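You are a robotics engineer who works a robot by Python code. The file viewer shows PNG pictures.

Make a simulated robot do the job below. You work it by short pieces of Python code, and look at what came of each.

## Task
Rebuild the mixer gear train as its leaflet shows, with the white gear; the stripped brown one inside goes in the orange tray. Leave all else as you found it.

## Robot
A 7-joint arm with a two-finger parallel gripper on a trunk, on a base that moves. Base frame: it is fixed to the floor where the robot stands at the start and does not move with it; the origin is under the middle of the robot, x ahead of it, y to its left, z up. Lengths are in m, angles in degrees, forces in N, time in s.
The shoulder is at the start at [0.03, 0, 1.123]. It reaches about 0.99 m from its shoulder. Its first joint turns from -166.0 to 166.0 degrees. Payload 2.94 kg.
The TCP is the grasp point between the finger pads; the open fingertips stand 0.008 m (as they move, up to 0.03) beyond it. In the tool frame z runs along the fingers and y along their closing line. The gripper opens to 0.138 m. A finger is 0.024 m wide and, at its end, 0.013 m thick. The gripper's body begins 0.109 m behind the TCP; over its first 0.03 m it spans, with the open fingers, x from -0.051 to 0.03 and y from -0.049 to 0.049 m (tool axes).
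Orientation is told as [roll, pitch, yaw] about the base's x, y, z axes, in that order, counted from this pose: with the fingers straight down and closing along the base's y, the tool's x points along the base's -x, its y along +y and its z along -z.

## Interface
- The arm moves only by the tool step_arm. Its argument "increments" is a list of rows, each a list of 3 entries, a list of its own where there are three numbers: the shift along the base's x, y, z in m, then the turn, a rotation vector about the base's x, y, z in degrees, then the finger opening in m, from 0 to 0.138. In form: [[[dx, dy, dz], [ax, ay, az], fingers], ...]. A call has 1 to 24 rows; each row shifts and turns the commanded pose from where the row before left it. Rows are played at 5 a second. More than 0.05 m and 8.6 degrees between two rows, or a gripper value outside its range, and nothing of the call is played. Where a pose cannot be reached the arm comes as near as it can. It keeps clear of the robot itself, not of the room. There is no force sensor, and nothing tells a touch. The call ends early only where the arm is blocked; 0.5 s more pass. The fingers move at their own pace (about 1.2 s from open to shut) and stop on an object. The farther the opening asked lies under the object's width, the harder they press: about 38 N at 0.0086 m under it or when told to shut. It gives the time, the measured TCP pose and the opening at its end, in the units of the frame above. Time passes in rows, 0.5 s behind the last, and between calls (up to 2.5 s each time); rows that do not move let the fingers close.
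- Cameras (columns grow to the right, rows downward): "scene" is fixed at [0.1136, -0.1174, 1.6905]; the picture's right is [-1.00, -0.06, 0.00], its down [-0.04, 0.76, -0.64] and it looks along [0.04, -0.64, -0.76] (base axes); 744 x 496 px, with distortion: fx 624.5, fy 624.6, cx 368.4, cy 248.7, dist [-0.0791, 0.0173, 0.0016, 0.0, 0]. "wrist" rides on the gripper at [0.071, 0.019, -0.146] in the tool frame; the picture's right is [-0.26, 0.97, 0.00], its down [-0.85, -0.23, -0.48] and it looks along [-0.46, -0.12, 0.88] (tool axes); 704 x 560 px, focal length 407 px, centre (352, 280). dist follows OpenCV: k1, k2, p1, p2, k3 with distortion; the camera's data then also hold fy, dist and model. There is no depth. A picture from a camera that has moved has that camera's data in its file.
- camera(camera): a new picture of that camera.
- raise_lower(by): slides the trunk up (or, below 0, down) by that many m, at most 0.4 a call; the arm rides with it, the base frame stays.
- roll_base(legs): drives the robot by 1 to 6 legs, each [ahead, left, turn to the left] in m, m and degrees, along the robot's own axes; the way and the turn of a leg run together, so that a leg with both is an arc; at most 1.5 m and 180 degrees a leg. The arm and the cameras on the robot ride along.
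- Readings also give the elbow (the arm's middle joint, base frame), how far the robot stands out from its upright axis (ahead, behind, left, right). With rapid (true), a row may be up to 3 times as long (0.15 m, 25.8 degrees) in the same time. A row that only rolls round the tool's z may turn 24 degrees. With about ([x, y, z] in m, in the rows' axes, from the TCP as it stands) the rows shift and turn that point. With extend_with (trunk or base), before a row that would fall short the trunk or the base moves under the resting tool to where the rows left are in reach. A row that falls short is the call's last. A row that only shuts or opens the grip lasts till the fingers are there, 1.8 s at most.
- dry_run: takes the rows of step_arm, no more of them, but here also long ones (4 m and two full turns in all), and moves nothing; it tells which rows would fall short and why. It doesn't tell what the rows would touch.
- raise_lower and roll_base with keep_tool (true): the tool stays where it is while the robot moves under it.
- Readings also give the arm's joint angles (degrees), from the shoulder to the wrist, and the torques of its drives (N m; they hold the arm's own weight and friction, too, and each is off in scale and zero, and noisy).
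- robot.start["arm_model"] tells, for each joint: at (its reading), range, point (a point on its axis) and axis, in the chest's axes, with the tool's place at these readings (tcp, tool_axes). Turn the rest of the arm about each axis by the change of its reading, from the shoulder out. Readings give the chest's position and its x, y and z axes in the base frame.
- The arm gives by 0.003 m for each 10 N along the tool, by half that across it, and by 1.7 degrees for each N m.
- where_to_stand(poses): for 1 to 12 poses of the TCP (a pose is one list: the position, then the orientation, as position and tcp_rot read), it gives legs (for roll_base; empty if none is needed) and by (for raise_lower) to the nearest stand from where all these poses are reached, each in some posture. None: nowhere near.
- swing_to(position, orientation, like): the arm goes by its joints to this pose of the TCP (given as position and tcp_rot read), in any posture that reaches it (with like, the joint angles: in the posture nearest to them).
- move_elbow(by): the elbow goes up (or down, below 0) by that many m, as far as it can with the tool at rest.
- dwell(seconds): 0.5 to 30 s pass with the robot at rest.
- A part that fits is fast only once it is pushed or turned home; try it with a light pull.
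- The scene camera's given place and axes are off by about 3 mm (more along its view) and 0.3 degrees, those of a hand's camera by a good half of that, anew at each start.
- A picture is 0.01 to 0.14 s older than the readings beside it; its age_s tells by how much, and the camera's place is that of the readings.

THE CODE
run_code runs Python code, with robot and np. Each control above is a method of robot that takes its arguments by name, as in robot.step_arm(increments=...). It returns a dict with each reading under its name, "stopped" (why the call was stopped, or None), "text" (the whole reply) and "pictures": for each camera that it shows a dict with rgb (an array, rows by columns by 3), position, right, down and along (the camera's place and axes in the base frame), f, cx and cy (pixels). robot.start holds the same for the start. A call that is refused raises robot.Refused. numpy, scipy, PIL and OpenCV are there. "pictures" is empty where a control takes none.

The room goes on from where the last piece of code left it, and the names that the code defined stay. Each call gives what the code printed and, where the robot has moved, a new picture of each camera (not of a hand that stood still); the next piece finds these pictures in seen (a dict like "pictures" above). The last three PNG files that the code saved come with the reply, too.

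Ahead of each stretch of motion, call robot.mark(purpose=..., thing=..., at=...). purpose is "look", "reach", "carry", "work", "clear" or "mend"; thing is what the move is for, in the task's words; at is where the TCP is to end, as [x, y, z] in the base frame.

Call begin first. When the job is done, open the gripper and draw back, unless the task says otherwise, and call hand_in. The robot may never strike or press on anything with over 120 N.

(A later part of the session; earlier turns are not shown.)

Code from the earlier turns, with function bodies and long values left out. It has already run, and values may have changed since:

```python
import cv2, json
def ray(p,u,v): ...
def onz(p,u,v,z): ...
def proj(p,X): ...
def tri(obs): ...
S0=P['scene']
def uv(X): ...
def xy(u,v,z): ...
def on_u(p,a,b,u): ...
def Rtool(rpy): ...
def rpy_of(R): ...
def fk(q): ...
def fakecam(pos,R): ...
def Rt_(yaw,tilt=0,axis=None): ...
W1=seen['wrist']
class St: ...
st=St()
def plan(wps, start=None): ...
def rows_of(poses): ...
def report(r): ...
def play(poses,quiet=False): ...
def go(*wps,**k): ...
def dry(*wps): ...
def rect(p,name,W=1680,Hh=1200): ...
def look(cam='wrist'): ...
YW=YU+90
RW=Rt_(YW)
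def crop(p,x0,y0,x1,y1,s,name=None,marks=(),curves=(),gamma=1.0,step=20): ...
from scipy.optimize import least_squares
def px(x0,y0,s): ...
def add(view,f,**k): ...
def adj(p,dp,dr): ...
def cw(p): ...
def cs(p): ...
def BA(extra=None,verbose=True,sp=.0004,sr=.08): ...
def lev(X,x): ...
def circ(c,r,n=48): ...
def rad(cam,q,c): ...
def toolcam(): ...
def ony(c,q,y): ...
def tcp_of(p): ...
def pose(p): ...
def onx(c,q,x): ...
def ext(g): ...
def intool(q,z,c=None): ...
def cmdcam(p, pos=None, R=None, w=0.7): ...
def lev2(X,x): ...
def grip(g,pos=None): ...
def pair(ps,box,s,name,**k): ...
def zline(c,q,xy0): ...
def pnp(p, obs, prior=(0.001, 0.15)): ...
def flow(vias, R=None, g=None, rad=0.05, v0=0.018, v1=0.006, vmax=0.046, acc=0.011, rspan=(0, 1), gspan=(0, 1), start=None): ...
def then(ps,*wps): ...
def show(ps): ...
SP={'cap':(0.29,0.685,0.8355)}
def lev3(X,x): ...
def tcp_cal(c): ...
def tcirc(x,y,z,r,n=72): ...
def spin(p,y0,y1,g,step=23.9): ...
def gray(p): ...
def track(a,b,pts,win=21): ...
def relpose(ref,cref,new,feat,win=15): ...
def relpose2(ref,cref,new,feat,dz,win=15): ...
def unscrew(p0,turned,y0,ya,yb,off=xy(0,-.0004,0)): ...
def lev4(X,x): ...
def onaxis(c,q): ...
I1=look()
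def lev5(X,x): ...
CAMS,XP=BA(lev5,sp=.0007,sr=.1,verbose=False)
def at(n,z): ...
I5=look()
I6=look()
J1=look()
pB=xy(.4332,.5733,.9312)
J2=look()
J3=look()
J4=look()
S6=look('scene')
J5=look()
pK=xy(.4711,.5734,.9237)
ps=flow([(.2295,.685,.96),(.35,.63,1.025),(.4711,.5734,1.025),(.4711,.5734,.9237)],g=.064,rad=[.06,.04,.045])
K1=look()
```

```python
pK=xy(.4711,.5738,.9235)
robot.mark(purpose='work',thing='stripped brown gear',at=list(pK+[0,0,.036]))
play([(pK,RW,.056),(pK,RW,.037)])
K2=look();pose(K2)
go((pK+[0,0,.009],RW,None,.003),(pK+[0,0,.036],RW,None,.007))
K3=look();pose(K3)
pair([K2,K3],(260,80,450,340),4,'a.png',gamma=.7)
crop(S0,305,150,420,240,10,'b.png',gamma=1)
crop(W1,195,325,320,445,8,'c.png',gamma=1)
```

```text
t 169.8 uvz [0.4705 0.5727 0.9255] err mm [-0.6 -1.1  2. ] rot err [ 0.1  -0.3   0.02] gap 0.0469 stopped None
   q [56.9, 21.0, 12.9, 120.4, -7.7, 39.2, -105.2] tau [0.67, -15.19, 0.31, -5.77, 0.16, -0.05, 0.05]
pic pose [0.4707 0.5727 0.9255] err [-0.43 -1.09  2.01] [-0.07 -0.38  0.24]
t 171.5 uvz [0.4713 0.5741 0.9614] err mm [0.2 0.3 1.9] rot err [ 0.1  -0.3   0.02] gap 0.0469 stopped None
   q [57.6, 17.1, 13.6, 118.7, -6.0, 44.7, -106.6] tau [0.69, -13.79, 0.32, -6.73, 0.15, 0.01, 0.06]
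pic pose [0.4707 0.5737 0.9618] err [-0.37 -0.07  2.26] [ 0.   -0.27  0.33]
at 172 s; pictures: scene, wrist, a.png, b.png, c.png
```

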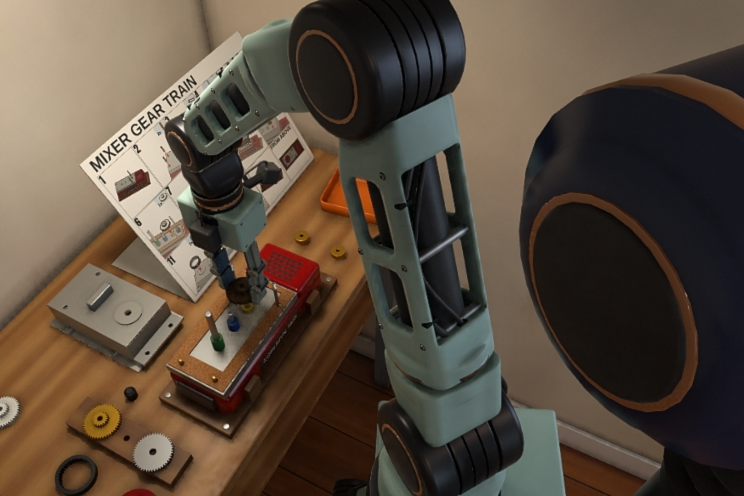

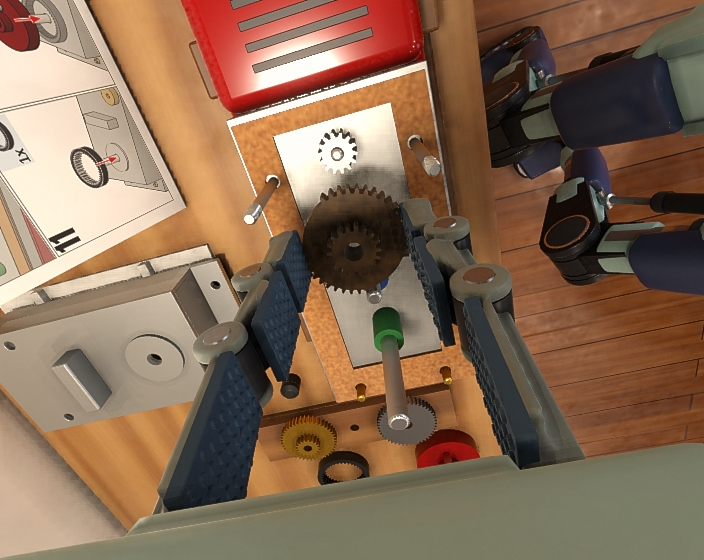

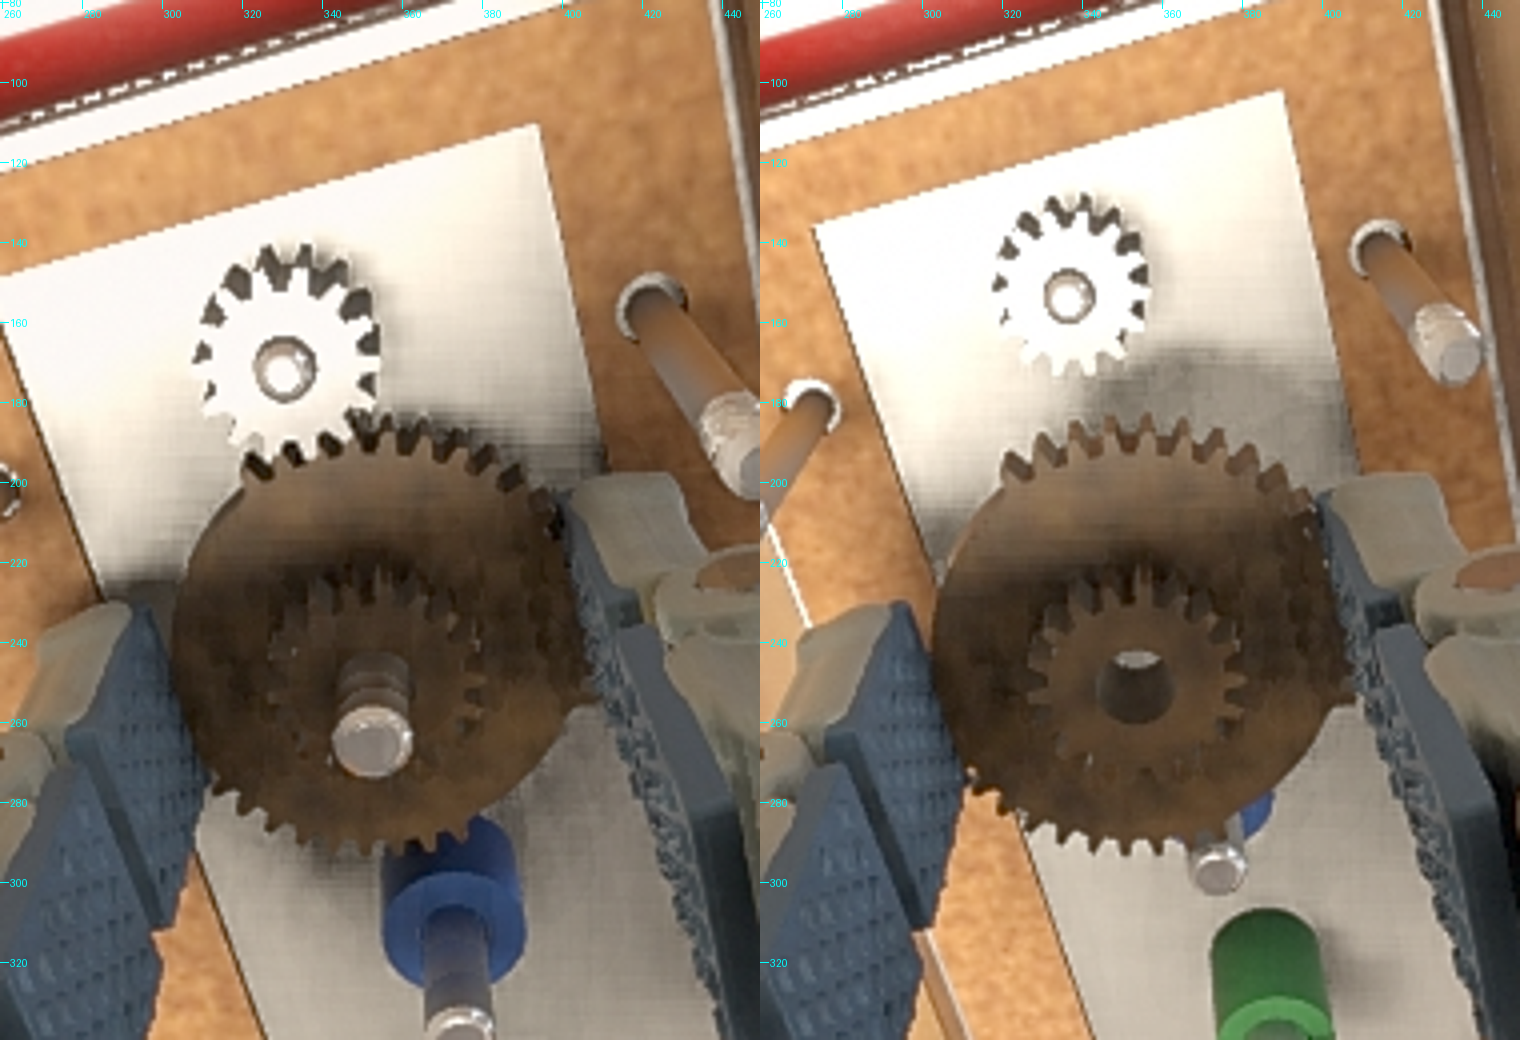

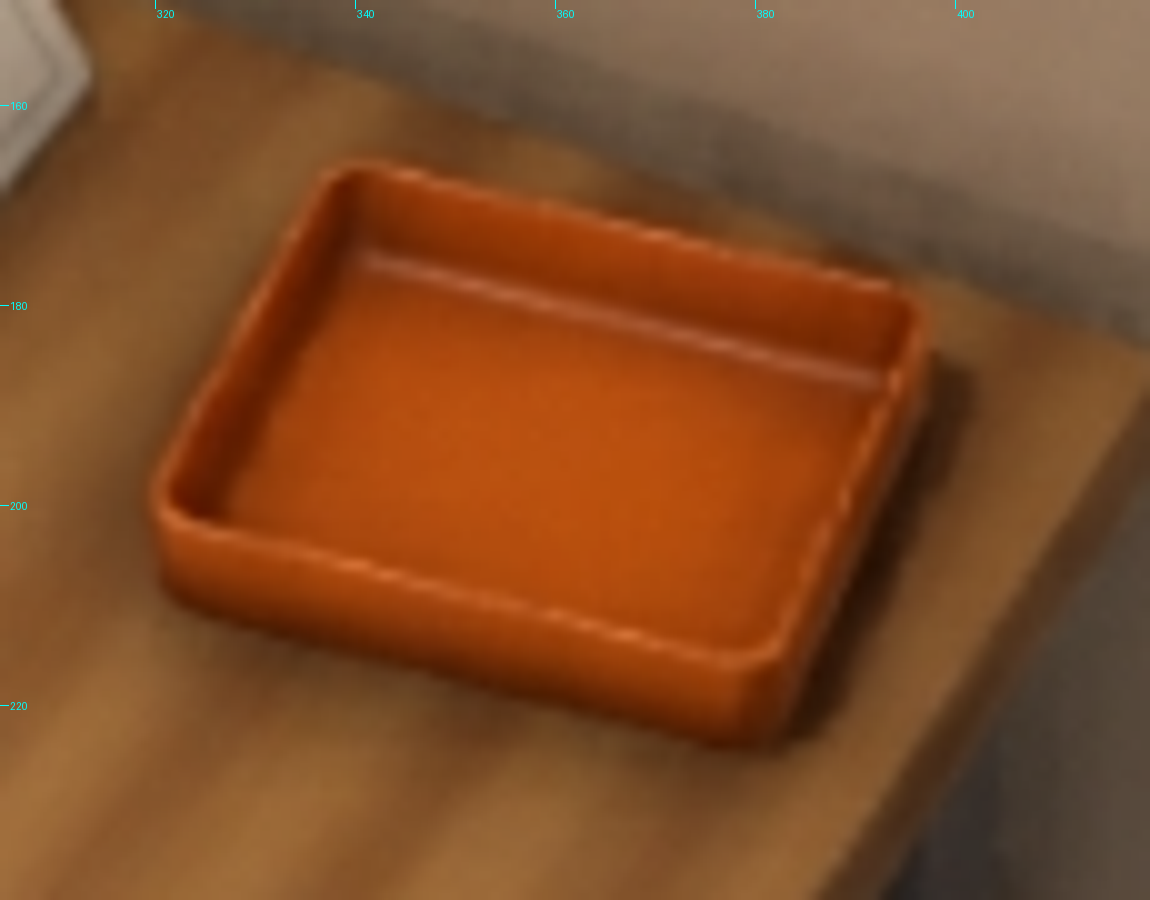

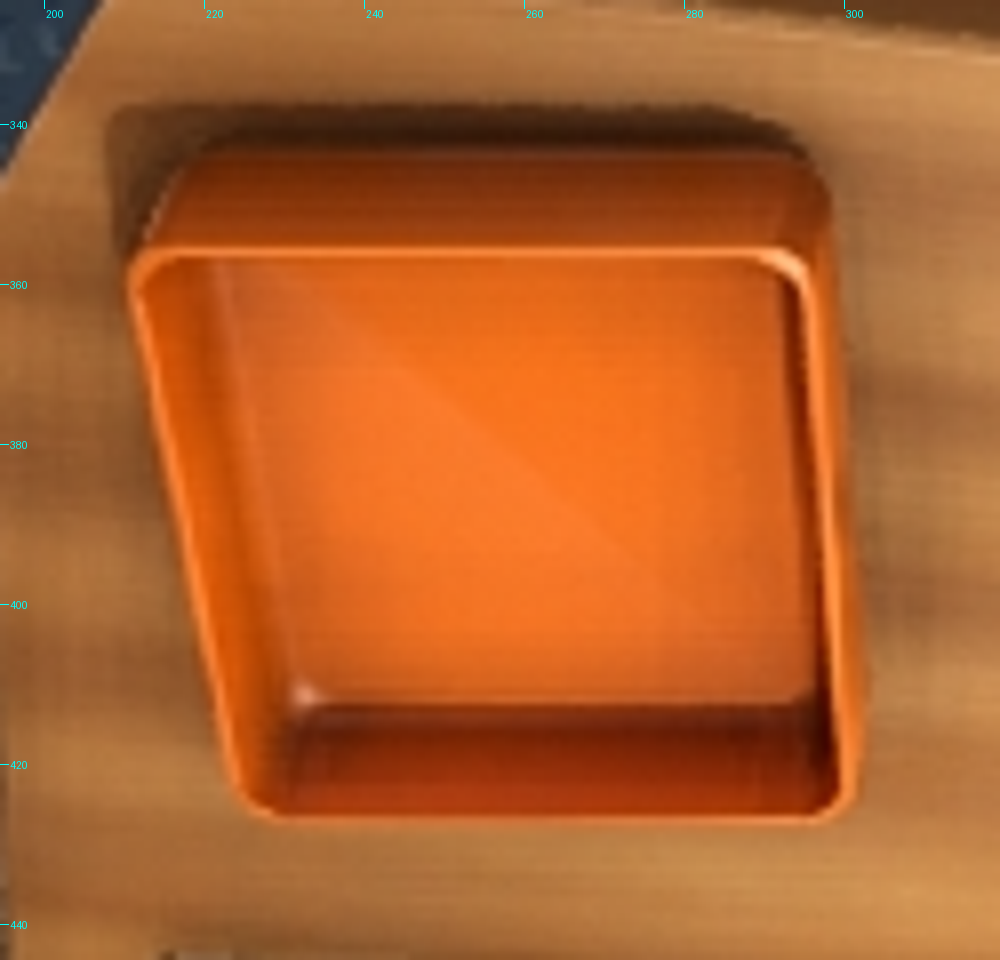

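```python
fs=px(305,150,10);fw=px(195,325,8);TR=[]
for a,b in [((340,157),(238,820)),((930,296),(125,251)),((770,668),(808,252)),((145,512),(852,820))]:
    X,e=tri([(cs(S0),*fs(*a)),(cw(W1),*fw(*b))]);TR.append(X);print(uv(X),e)
tc=uv(np.mean(TR,0));print(tc)
for a,b in [((360,258),(300,700))]:
    X,e=tri([(cs(S0),*fs(*a)),(cw(W1),*fw(*b))]);print('floor',uv(X),e)
YT=YW-22
ps=flow([(.4711,.5738,1.0),(.65,.57,1.0),(tc[0]-.004,tc[1],.96),(tc[0]-.004,tc[1],.842)],R=Rt_(YT),rspan=(.15,.8),rad=[.018,.05,.06],v0=.014)
print(len(ps),robot.dry_run(increments=rows_of(ps))['text']);show(ps)
```

```text
[0.8795 0.6416 0.8297] [0.0002 0.0002]
[0.8985 0.5169 0.8292] [0.0004 0.0004]
[0.7915 0.499  0.8306] [0.0002 0.0002]
[0.7725 0.6247 0.8303] [0.0001 0.0001]
[0.8355 0.5705 0.8299]
floor [0.8746 0.6347 0.8081] [0.0002 0.0002]
15 every row is in reach
[0.4711 0.5738 0.9775] [ 0.   0.  66.2] 0.037
[0.4833 0.5735 0.9994] [ 0.   0.  66.2] 0.037
[0.5207 0.5727 1.    ] [ 0.   0.  65.6] 0.037
[0.564  0.5718 1.    ] [ 0.   0.  62.7] 0.037
[0.6073 0.5709 0.9999] [ 0.   0.  59.7] 0.037
[0.6504 0.5703 0.9972] [ 0.   0.  56.8] 0.037
[0.6932 0.5701 0.9904] [ 0.   0.  53.9] 0.037
[0.7355 0.5703 0.9812] [ 0.   0.  50.9] 0.037
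[0.7777 0.5704 0.9717] [ 0.  0. 48.] 0.037
[0.8142 0.5705 0.9513] [ 0.   0.  45.1] 0.037
[0.8298 0.5705 0.919 ] [ 0.   0.  44.2] 0.037
[0.8315 0.5705 0.8896] [ 0.   0.  44.2] 0.037
[0.8315 0.5705 0.8669] [ 0.   0.  44.2] 0.037
[0.8315 0.5705 0.8511] [ 0.   0.  44.2] 0.037
[0.8315 0.5705 0.842 ] [ 0.   0.  44.2] 0.037
at 172 s; pictures: scene, wrist
```

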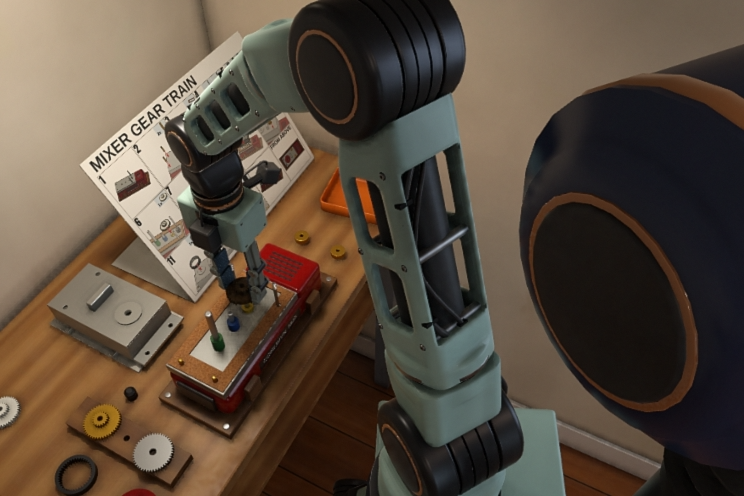

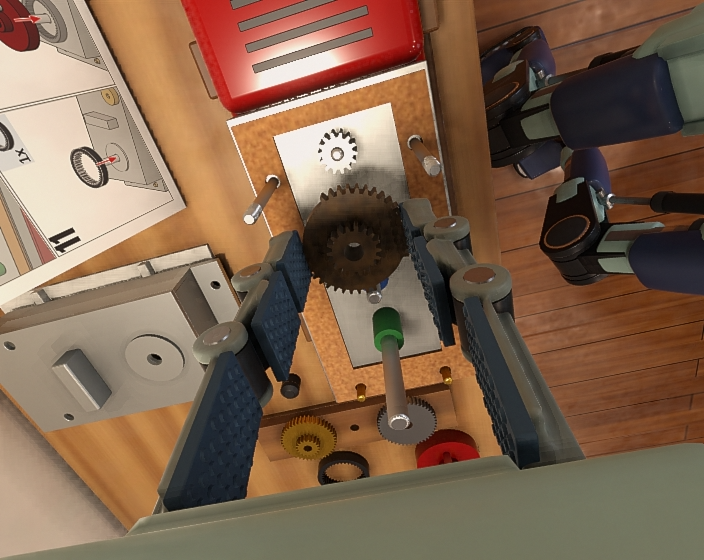

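```python
SP['brown']=(tc[0]-.004,tc[1],.8330)
robot.mark(purpose='carry',thing='stripped brown gear',at=list(xy(*SP['brown'])))
ps=then(ps,(xy(*SP['brown']),None,None,.0045))
play(ps)
K4=look();pose(K4)
S7=look('scene');crop(S7,170,250,300,400,7,'c.png',gamma=.8)
```

```text
t 175.1 uvz [0.8317 0.5702 0.8371] err mm [ 0.1 -0.3  4.1] rot err [-0.04 -0.09 -0.08] gap 0.0469 stopped None
   q [79.5, 59.3, 3.4, 65.1, -3.7, 55.7, -119.8] tau [0.23, -22.15, -0.28, -6.42, 0.01, -0.57, 0.1]
pic pose [0.8317 0.5705 0.8353] err [ 0.23 -0.02  2.34] [-0.07 -0.1   0.09]
at 175 s; pictures: scene, wrist, c.png
```

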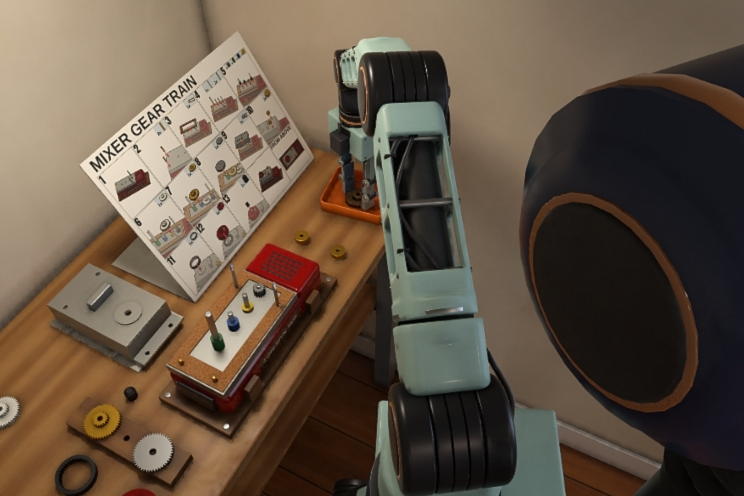

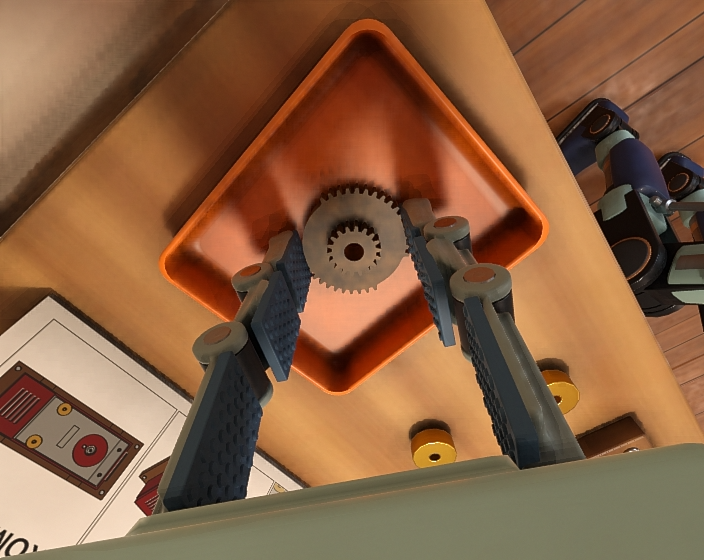

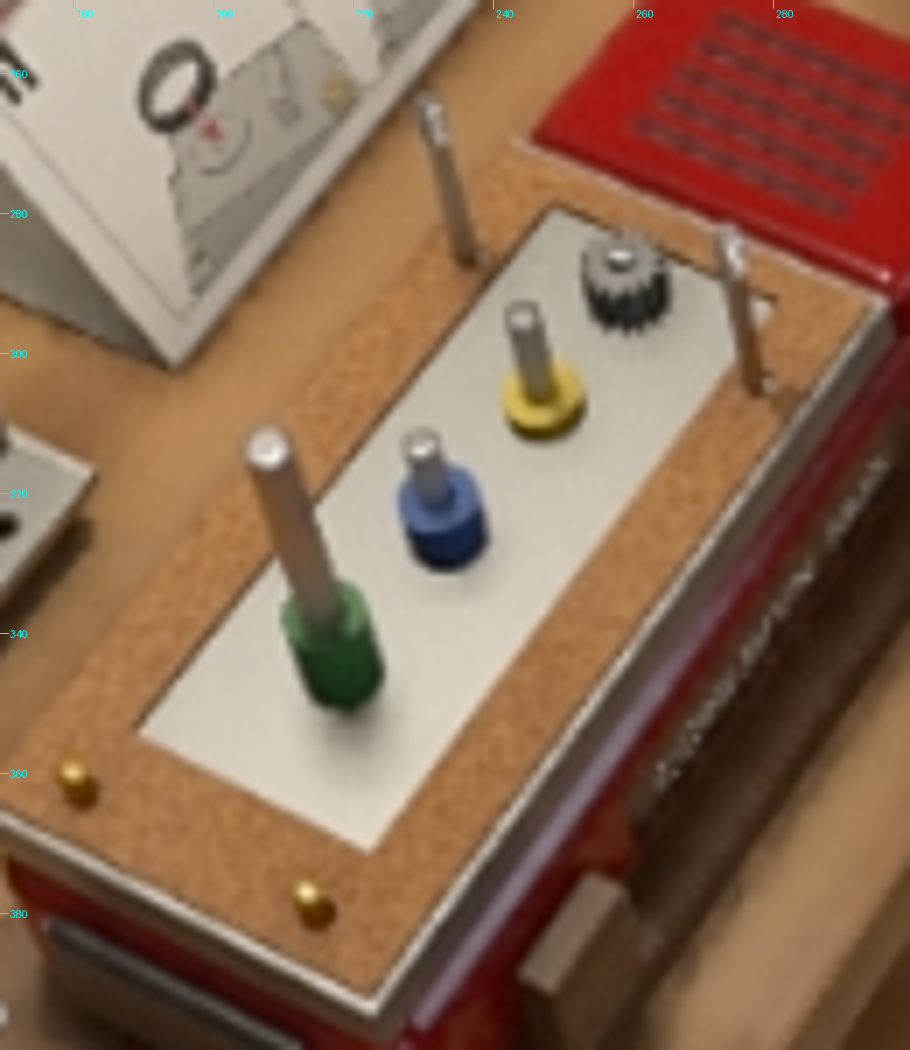

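```python
robot.mark(purpose='clear',thing='stripped brown gear',at=list(xy(tc[0]-.004,tc[1],.89)))
play([(st.p,st.R,.062)])
K5=look()
pair([K4,K5],(260,140,450,330),4,'a.png')
WG=uv(XP['wg'])[:2];pWg=xy(WG[0]+.0005,WG[1],.8298)
robot.mark(purpose='reach',thing='white gear',at=list(pWg))
ps=flow([(tc[0]-.004,tc[1],.97),(.58,.62,1.025),(.34,.71,1.01),(WG[0]+.0005,WG[1],.93),(WG[0]+.0005,WG[1],.8298)],R=RW,rspan=(.1,.6),g=.068,gspan=(.2,.8),rad=[.07,.08,.08,.055],vmax=.0495)
print(len(ps),robot.dry_run(increments=rows_of(ps[:24]))['text']);play(ps)
M1=look();pose(M1)
crop(M1,250,130,470,330,6,'b.png',gamma=1.,curves=[tcirc(0,0,.8306-.8092,.025),tcirc(0,0,.8306-.8171,.0042,30)])
```

```text
t 175.9 uvz [0.8317 0.5701 0.8334] err mm [ 0.2 -0.4  0.4] rot err [-0.13 -0.06 -0.08] gap 0.0623 stopped None
   q [79.5, 59.5, 3.4, 65.2, -3.7, 55.4, -119.7] tau [0.58, -25.51, -0.2, -6.98, 0.12, -0.18, 0.08]
23 every row is in reach
t 181.0 uvz [0.1693 0.8452 0.8303] err mm [-1.   0.8  0.5] rot err [-0.2   0.   -0.28] gap 0.068 stopped None
   q [17.0, 66.2, 14.0, 53.2, -14.4, 62.2, -70.5] tau [0.68, -26.94, 1.13, -6.94, 0.17, -0.15, 0.09]
pic pose [0.1708 0.8442 0.8296] err [ 0.4  -0.29 -0.17] [-0.08  0.05  0.01]
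at 181 s; pictures: scene, wrist, a.png, b.png
```

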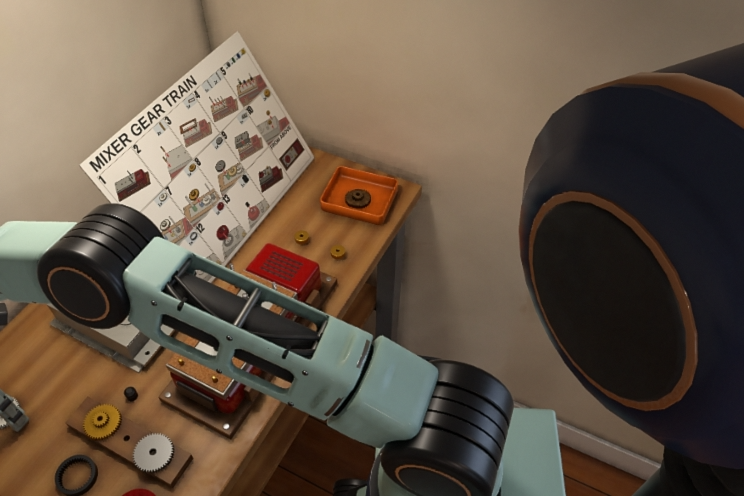

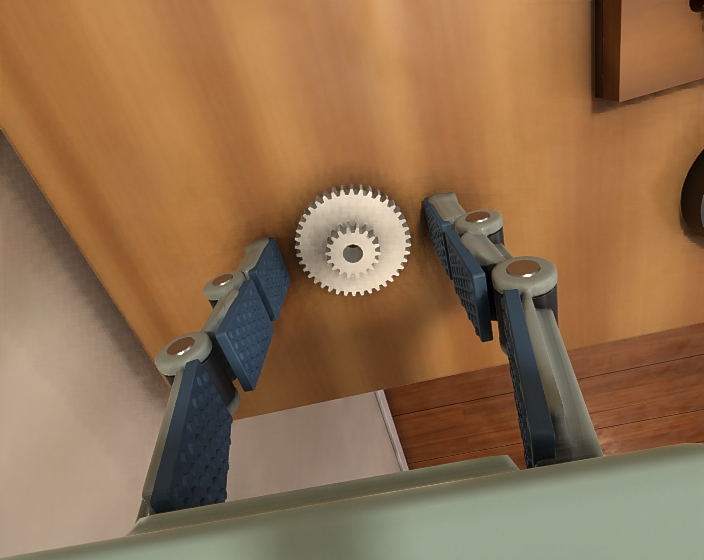

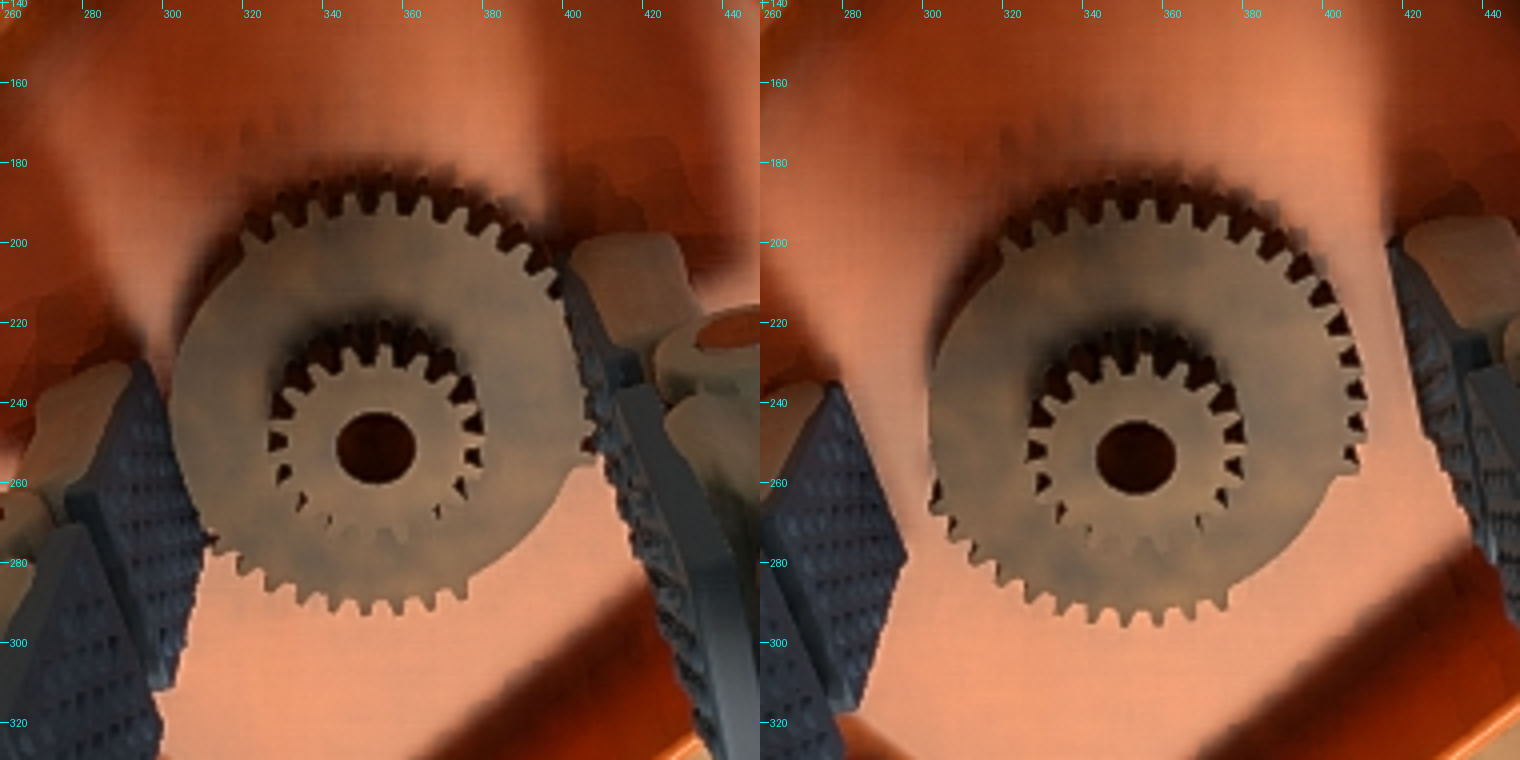

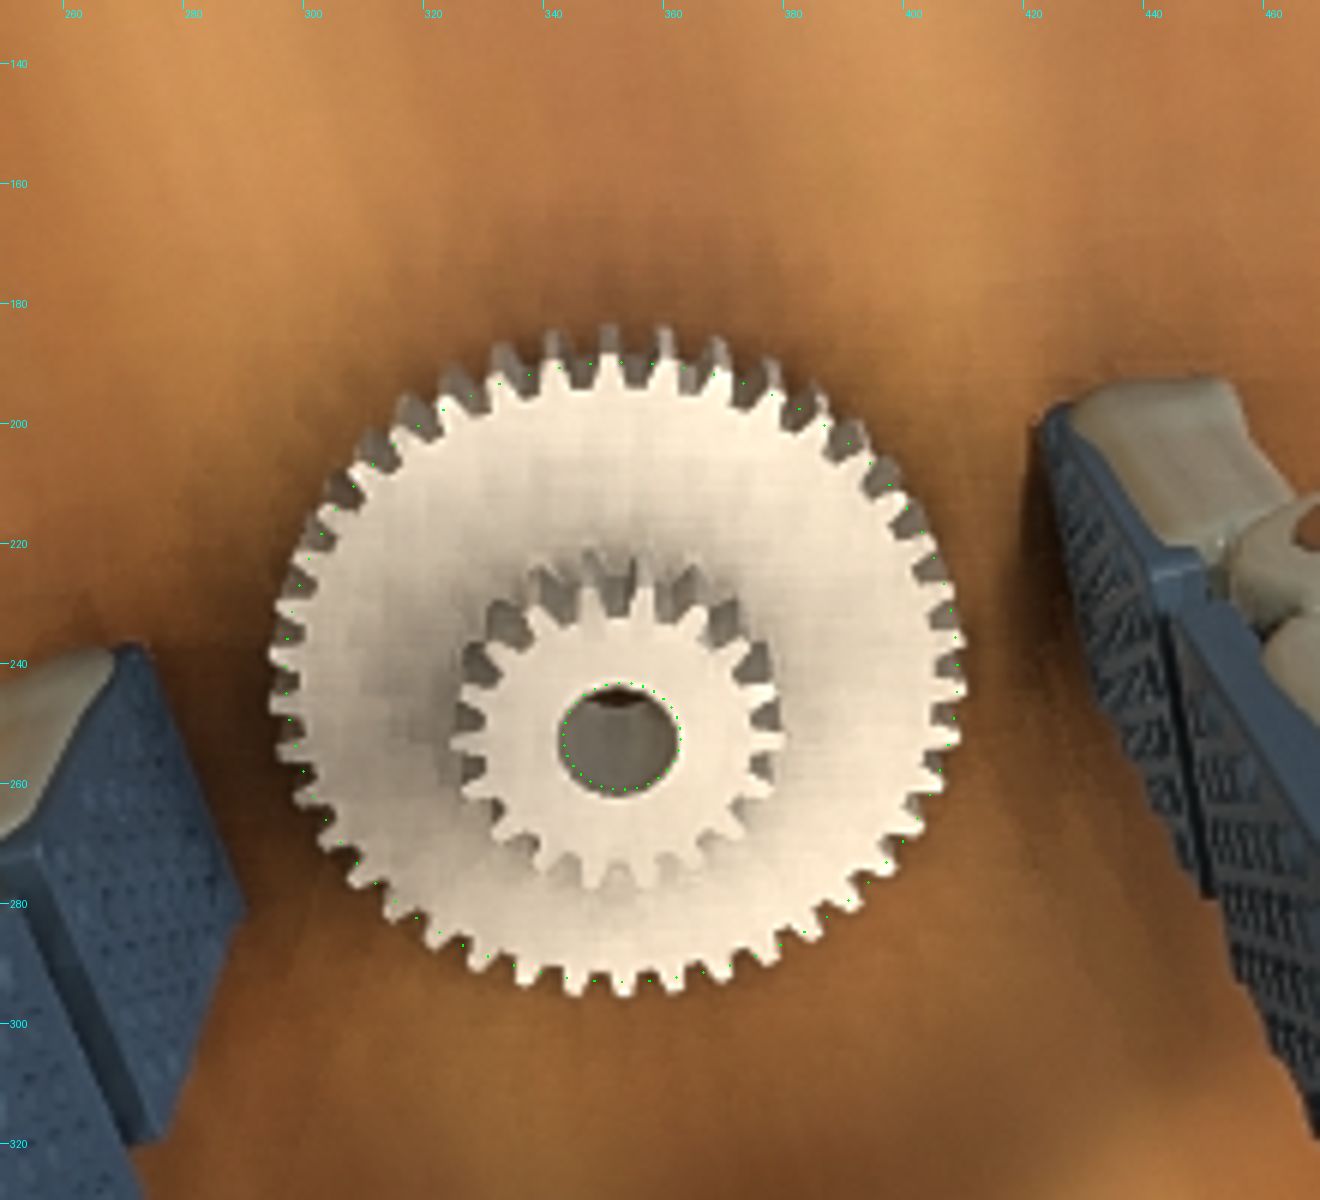

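```python
R4=Rt_(YW-4)
pWg=xy(WG[0]+.0003,WG[1]+.0002,.8300)
robot.mark(purpose='reach',thing='white gear',at=list(pWg))
play([(pWg,R4,.058),(pWg,R4,.037)])
M2=look();pose(M2)
pH=xy(.4711,.5738,.9575)
robot.mark(purpose='carry',thing='white gear',at=list(xy(.4711,.5738,.9235)))
ps=flow([(WG[0],WG[1],.93),(.33,.69,1.02),(.4711,.5738,1.025),(.4711,.5738,.9575)],R=RW,rspan=(.1,.6),rad=[.06,.07,.04],v0=.012,v1=.005)
print(len(ps));play(ps)
M3=look();pose(M3)
pair([K3,M3],(260,80,450,340),4,'a.png',gamma=.9)
pair([M2,M3],(290,170,420,310),6,'b.png',gamma=1)
```

```text
t 182.2 uvz [0.1697 0.8443 0.8311] err mm [-0.4 -0.4  1.1] rot err [-0.2   0.01 -0.28] gap 0.0469 stopped None
   q [16.7, 66.0, 13.2, 53.4, -13.6, 62.0, -66.7] tau [0.54, -26.19, 1.02, -7.46, 0.14, -0.03, 0.05]
pic pose [0.1688 0.8448 0.8306] err [-1.34  0.1   0.64] [-0.13  0.08 -0.  ]
16
t 185.8 uvz [0.4706 0.5736 0.959 ] err mm [-0.5 -0.2  1.5] rot err [ 0.    0.   -0.68] gap 0.0469 stopped None
   q [54.8, 17.1, 10.2, 118.8, -4.3, 44.4, -107.7] tau [0.26, -15.33, 0.11, -6.27, 0.06, -0.2, 0.11]
pic pose [0.4697 0.5745 0.9589] err [-1.4   0.65  1.39] [ 0.02 -0.09 -0.23]
at 186 s; pictures: scene, wrist, a.png, b.png
```

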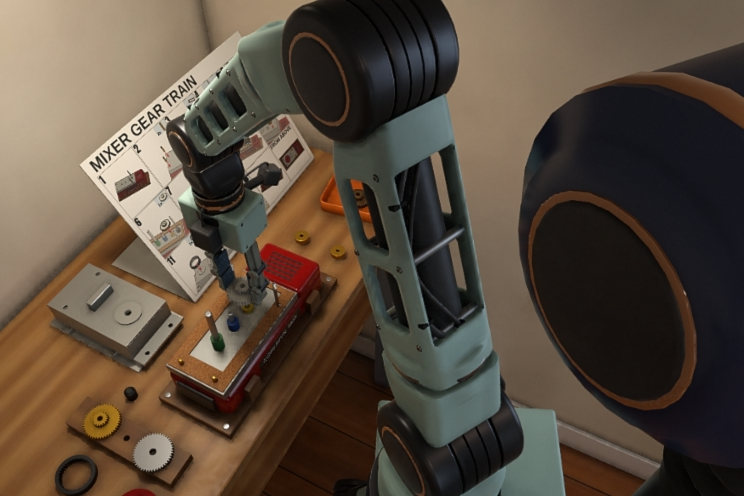

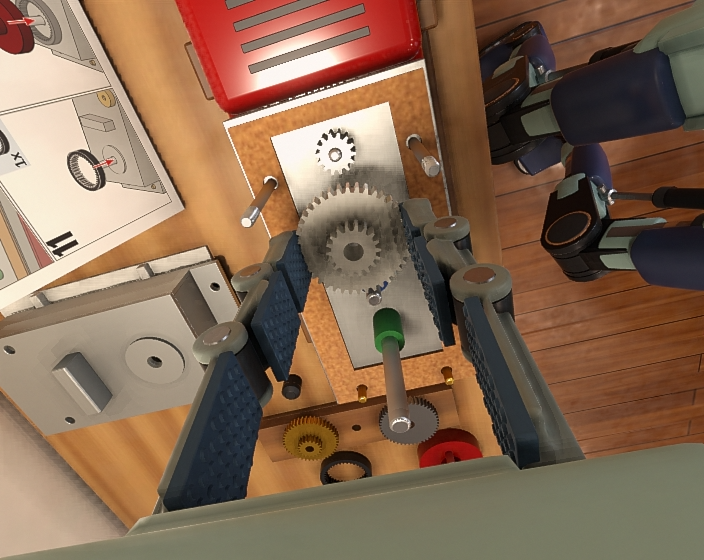

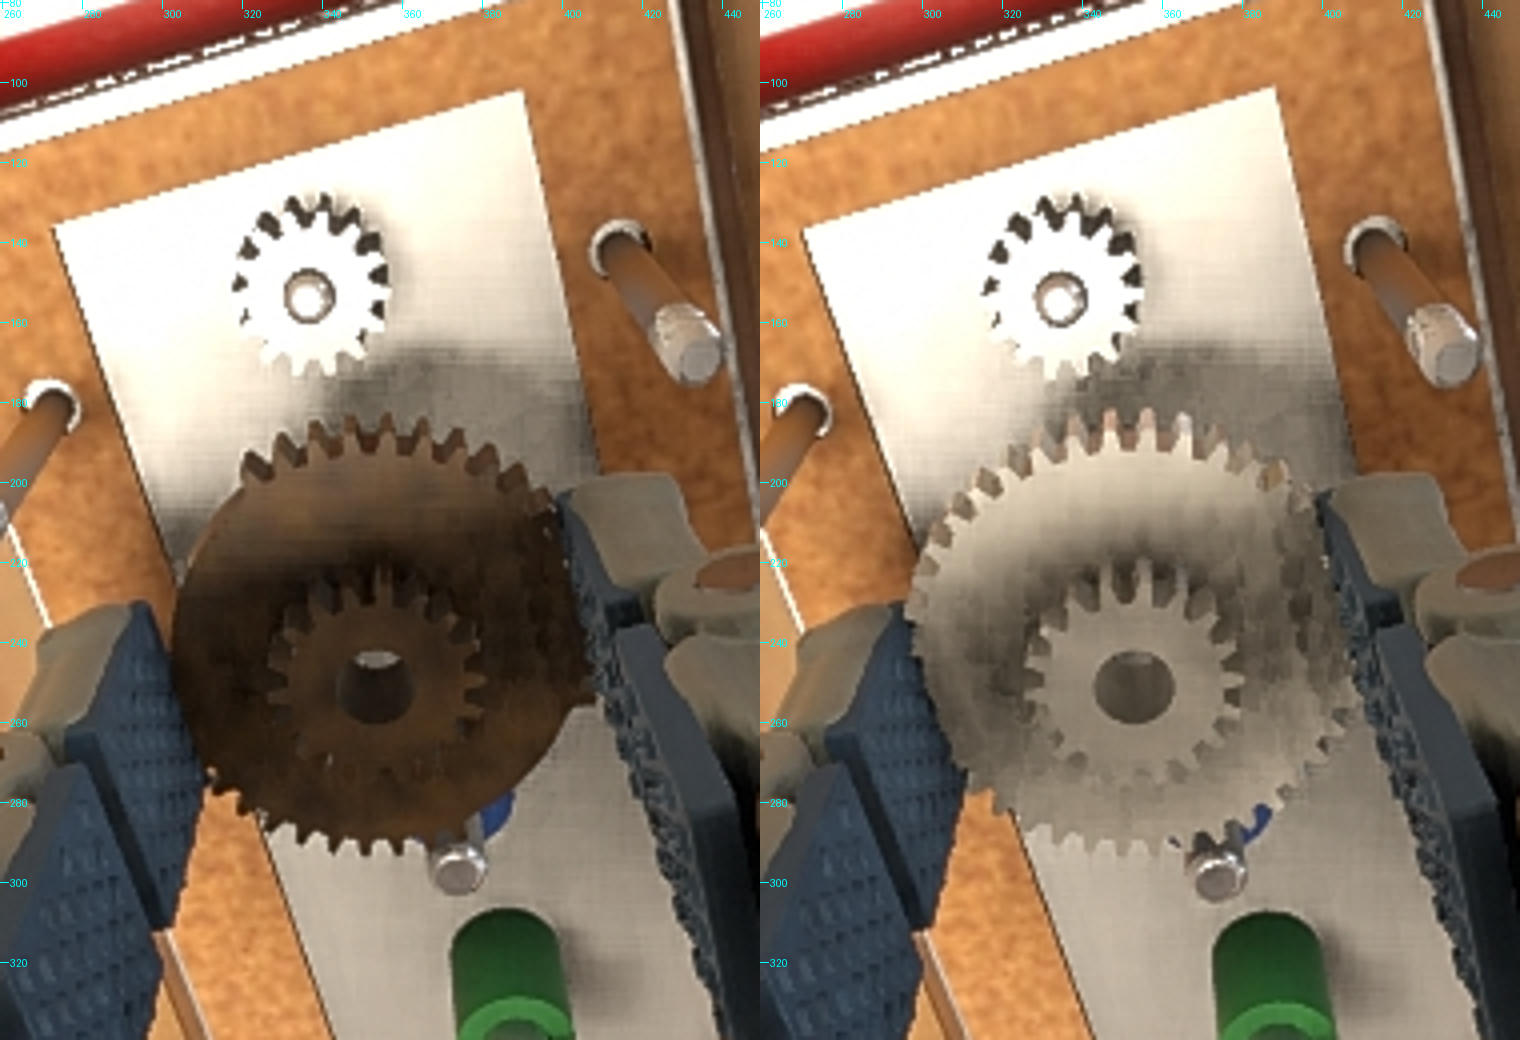

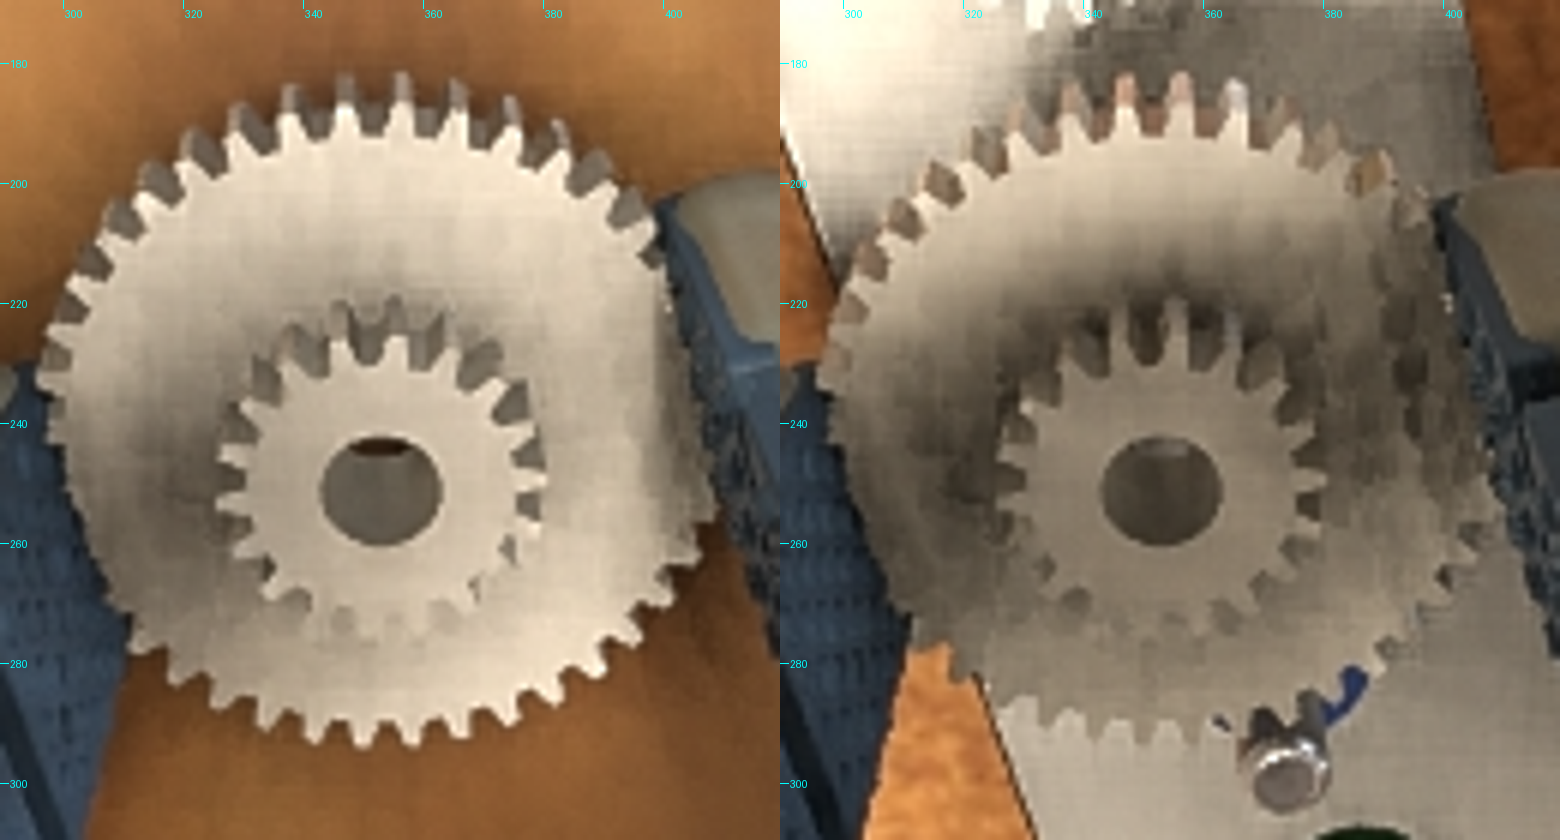

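```python
def match(ref,cref,new,cnew,X,h=7,s=7):
    # where point X (on a level surface) is in the new picture
    q0=proj(cnew,X)[0];x0,y0=int(round(q0[0])),int(round(q0[1]))
    if not(h+s<x0<704-h-s-1 and h+s<y0<560-h-s-1): return None
    cs_=np.float32([[x0-h,y0-h],[x0+h,y0-h],[x0+h,y0+h],[x0-h,y0+h]])
    qr=proj(cref,[onz(cnew,*c,X[2]) for c in cs_]).astype(np.float32)
    if qr.min()<0 or qr[:,0].max()>703 or qr[:,1].max()>559: return None
    H=cv2.getPerspectiveTransform(cs_-np.float32([x0-h,y0-h]),qr)
    T=cv2.warpPerspective(gray(ref),H,(2*h+1,2*h+1),flags=cv2.INTER_CUBIC|cv2.WARP_INVERSE_MAP)
    W=gray(new)[y0-h-s:y0+h+s+1,x0-h-s:x0+h+s+1]
    C=cv2.matchTemplate(W,T,cv2.TM_CCOEFF_NORMED);j,i=np.unravel_index(C.argmax(),C.shape)
    if not(0<i<2*s and 0<j<2*s): return None
    A=C[j-1:j+2,i-1:i+2];gx,gy=(A[1,2]-A[1,0])/2,(A[2,1]-A[0,1])/2
    Hs=np.array([[A[1,2]-2*A[1,1]+A[1,0],(A[2,2]+A[0,0]-A[0,2]-A[2,0])/4],[0,A[2,1]-2*A[1,1]+A[0,1]]]);Hs[1,0]=Hs[0,1]
    d=-np.linalg.solve(Hs,[gx,gy])
    if np.abs(d).max()>1: return None
    return q0+[i-s,j-s]+d,C[j,i]
def locate(new,c0,ref,cref,Xs,thr=.8,verbose=False,rp=.25):
    c=c0
    for it in range(2):
        M=[(X,match(ref,cref,new,c,X,s=7 if it==0 else 3)) for X in Xs];M=[(X,m[0]) for X,m in M if m is not None and m[1]>thr]
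        X=np.array([m[0] for m in M]);q=np.array([m[1] for m in M])
        s=least_squares(lambda x:np.r_[((proj(adj(c0,x[:3],x[3:]),X)-q)/.25).ravel(),x[:3]/.002,x[3:]/np.radians(rp)],np.zeros(6),x_scale=.001,loss='cauchy',f_scale=1.5)
        c=adj(c0,s.x[:3],s.x[3:])
    e=np.linalg.norm(proj(c,X)-q,axis=1);print('located on',len(M),'of',len(Xs),'median px',round(float(np.median(e)),2),'max',round(float(e.max()),2))
    if verbose: print([(np.round(a).tolist(),round(b,1)) for a,b in zip(q,e)])
    return c
Ga=XP['gFp']+XP['gNm']-XP['gFm'];XP['gNp']=Ga
MX=[XP[n] for n in ('s2','s3','s4','studF','studN','gFp','gFm','gNm','gNp','dF','dN','shaft','rk1','rk2','rk3','rk4','rk5','sNm','sFm','sNp','mNp','mNm','rkT')]
MX+=[xy(u,v,.8876) for u in np.arange(.345,.525,.02) for v in (.5325+.0075*(u-.39),.6135+.0075*(u-.39))]+[xy(.525,v,.8876) for v in (.555,.575,.595)]
cI=CAMS['I1']
cK2=locate(K2,cw(cmdcam(K2,pK+[0,0,.001],RW,.5)),I1,cI,MX)
cK3=locate(K3,cw(cmdcam(K3,pK+[0,0,.037],RW,.5)),K2,cK2,MX)
cM3=locate(M3,cw(cmdcam(M3,w=.5)),K2,cK2,MX)
def held(c,q,zt):
    t,R=tcp_cal(c);return t+R@intool(q,zt)
for nm,c,q in (('K2',cK2,(353.3,251.2)),('K3',cK3,(353.3,251.2)),('M3',cM3,(353.0,251.2))):
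    t,R=tcp_cal(c);print(nm,uv(t),rpy_of(R),'bore',uv(held(c,q,.0133)))
print(uv(XP['s3']))
```

```text
located on 5 of 46 median px 0.12 max 0.19
located on 25 of 46 median px 0.16 max 0.96
located on 23 of 46 median px 0.12 max 0.69
K2 [0.4707 0.5732 0.9241] [-0.1828  0.3157 66.4614] bore [0.4714 0.5731 0.9108]
K3 [0.4709 0.5743 0.9601] [-0.2494  0.2991 66.4704] bore [0.4716 0.5742 0.9468]
M3 [0.4709 0.5739 0.9577] [-0.1638 -0.0948 65.8606] bore [0.4715 0.5739 0.9444]
[0.4707 0.5733 0.9229]
at 186 s; pictures: none, as the robot has not moved
```

```python
pI=xy(.4709,.5730,0)
robot.mark(purpose='carry',thing='white gear',at=list(pI+[0,0,.9235]))
go((pI+[0,0,.9545],RW,None,.004),(pI+[0,0,.9445],RW,None,.0034))
M4=look();c=locate(M4,cw(cmdcam(M4,w=.5)),K2,cK2,MX);t,R=tcp_cal(c);print(uv(t),'bore',uv(held(c,(353,251.2),.0133)))
pair([M3,M4],(290,170,420,310),6,'b.png',gamma=1)
```

```text
t 186.8 uvz [0.4687 0.5744 0.946 ] err mm [-2.2  1.4  1.5] rot err [ 0.1  -0.   -0.48] gap 0.0469 stopped None
   q [54.5, 18.6, 10.0, 119.6, -4.7, 42.2, -107.3] tau [0.53, -15.1, 0.08, -5.96, 0.12, -0.12, 0.08]
located on 28 of 46 median px 0.16 max 0.72
[0.47   0.5734 0.9441] bore [0.4706 0.5733 0.9308]
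at 187 s; pictures: scene, wrist, b.png
```

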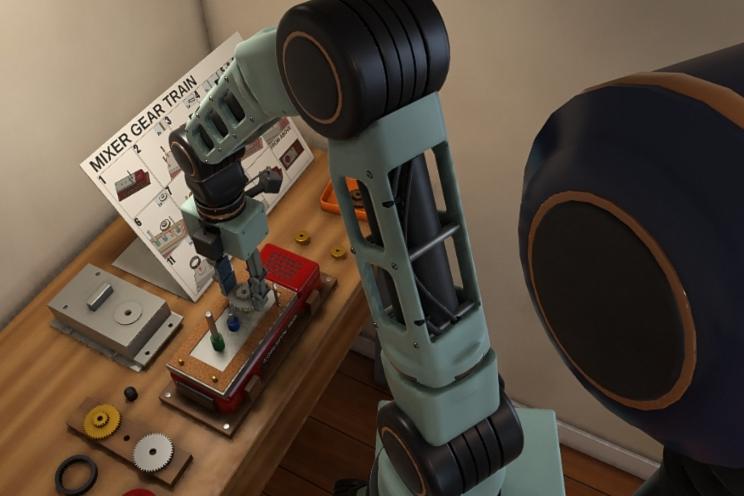

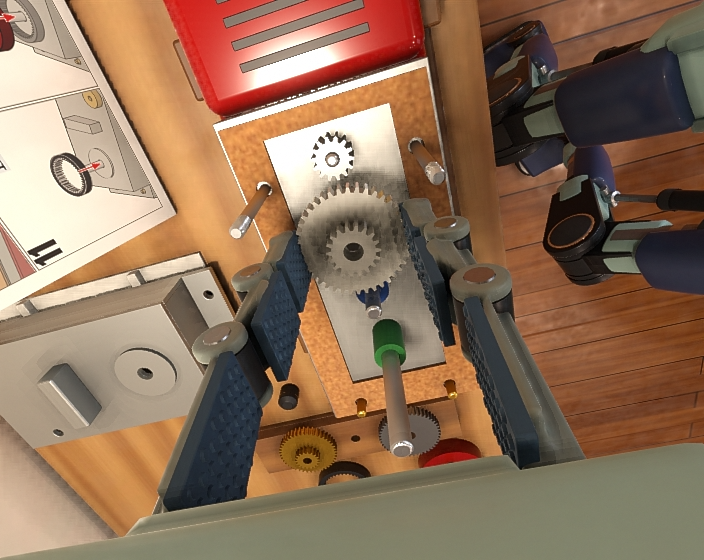

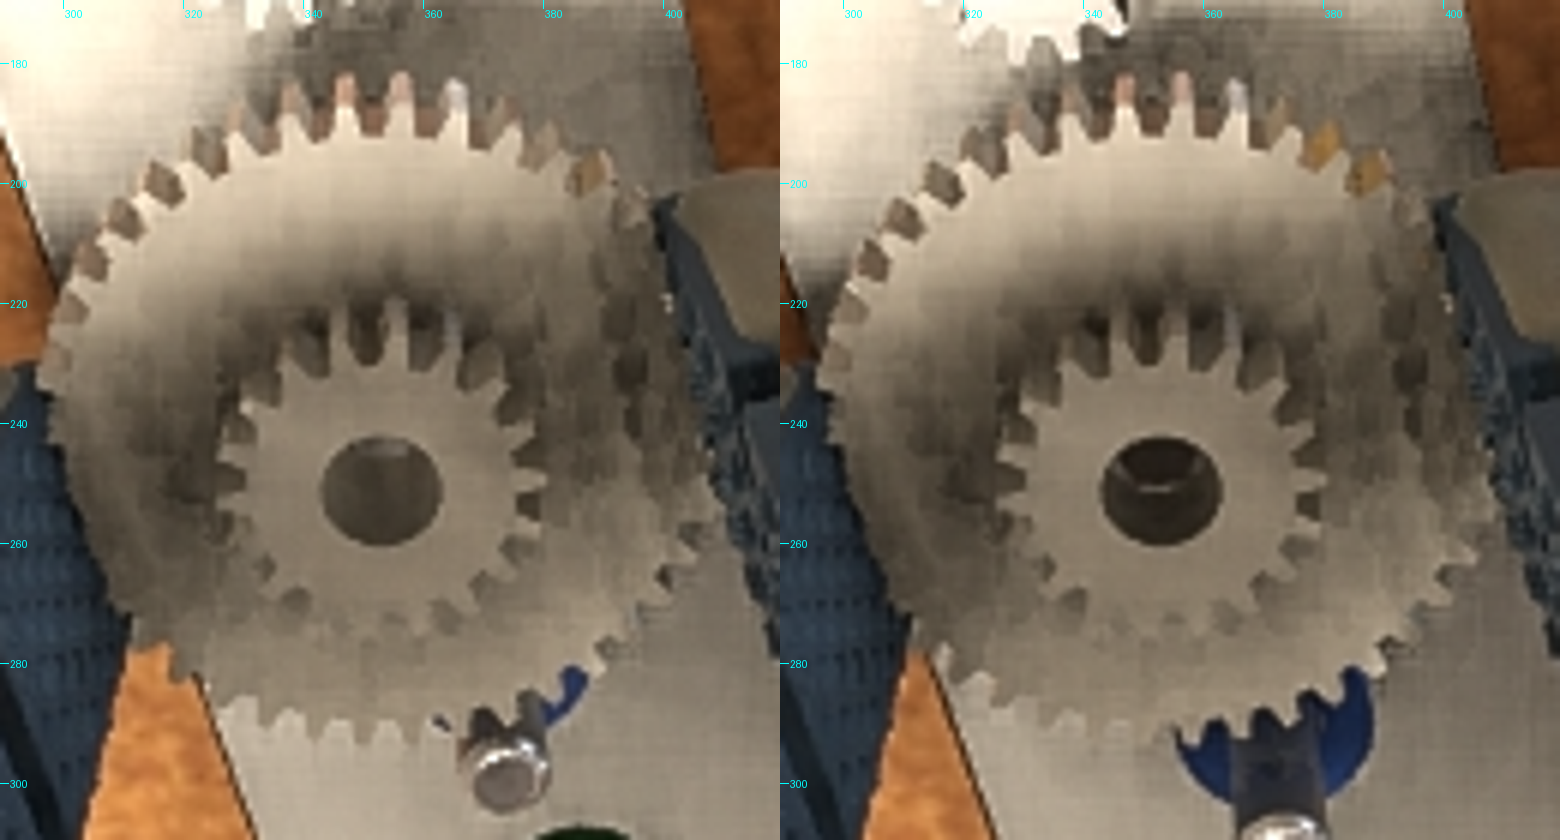

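```python
pI=xy(.4712,.5731,0)
robot.mark(purpose='work',thing='white gear',at=list(pI+[0,0,.9235]))
go((pI+[0,0,.9335],RW,None,.0055),(pI+[0,0,.9195],RW,None,.0035))
M5=look();c=locate(M5,cw(cmdcam(M5,w=.3)),K2,cK2,MX);t,R=tcp_cal(c);print(uv(t))
pair([K2,M5],(280,120,430,310),5,'b.png',gamma=.8)
```

```text
t 188.4 uvz [0.4707 0.5739 0.9237] err mm [-0.5  0.8  4.2] rot err [ 0.2  -0.   -0.48] gap 0.0469 stopped None
   q [54.1, 21.2, 9.5, 120.4, -5.5, 38.8, -106.7] tau [0.29, -11.01, -0.19, -4.33, 0.02, -0.58, 0.1]
located on 43 of 46 median px 0.12 max 2.54
[0.4704 0.5735 0.9226]
at 188 s; pictures: scene, wrist, b.png
```

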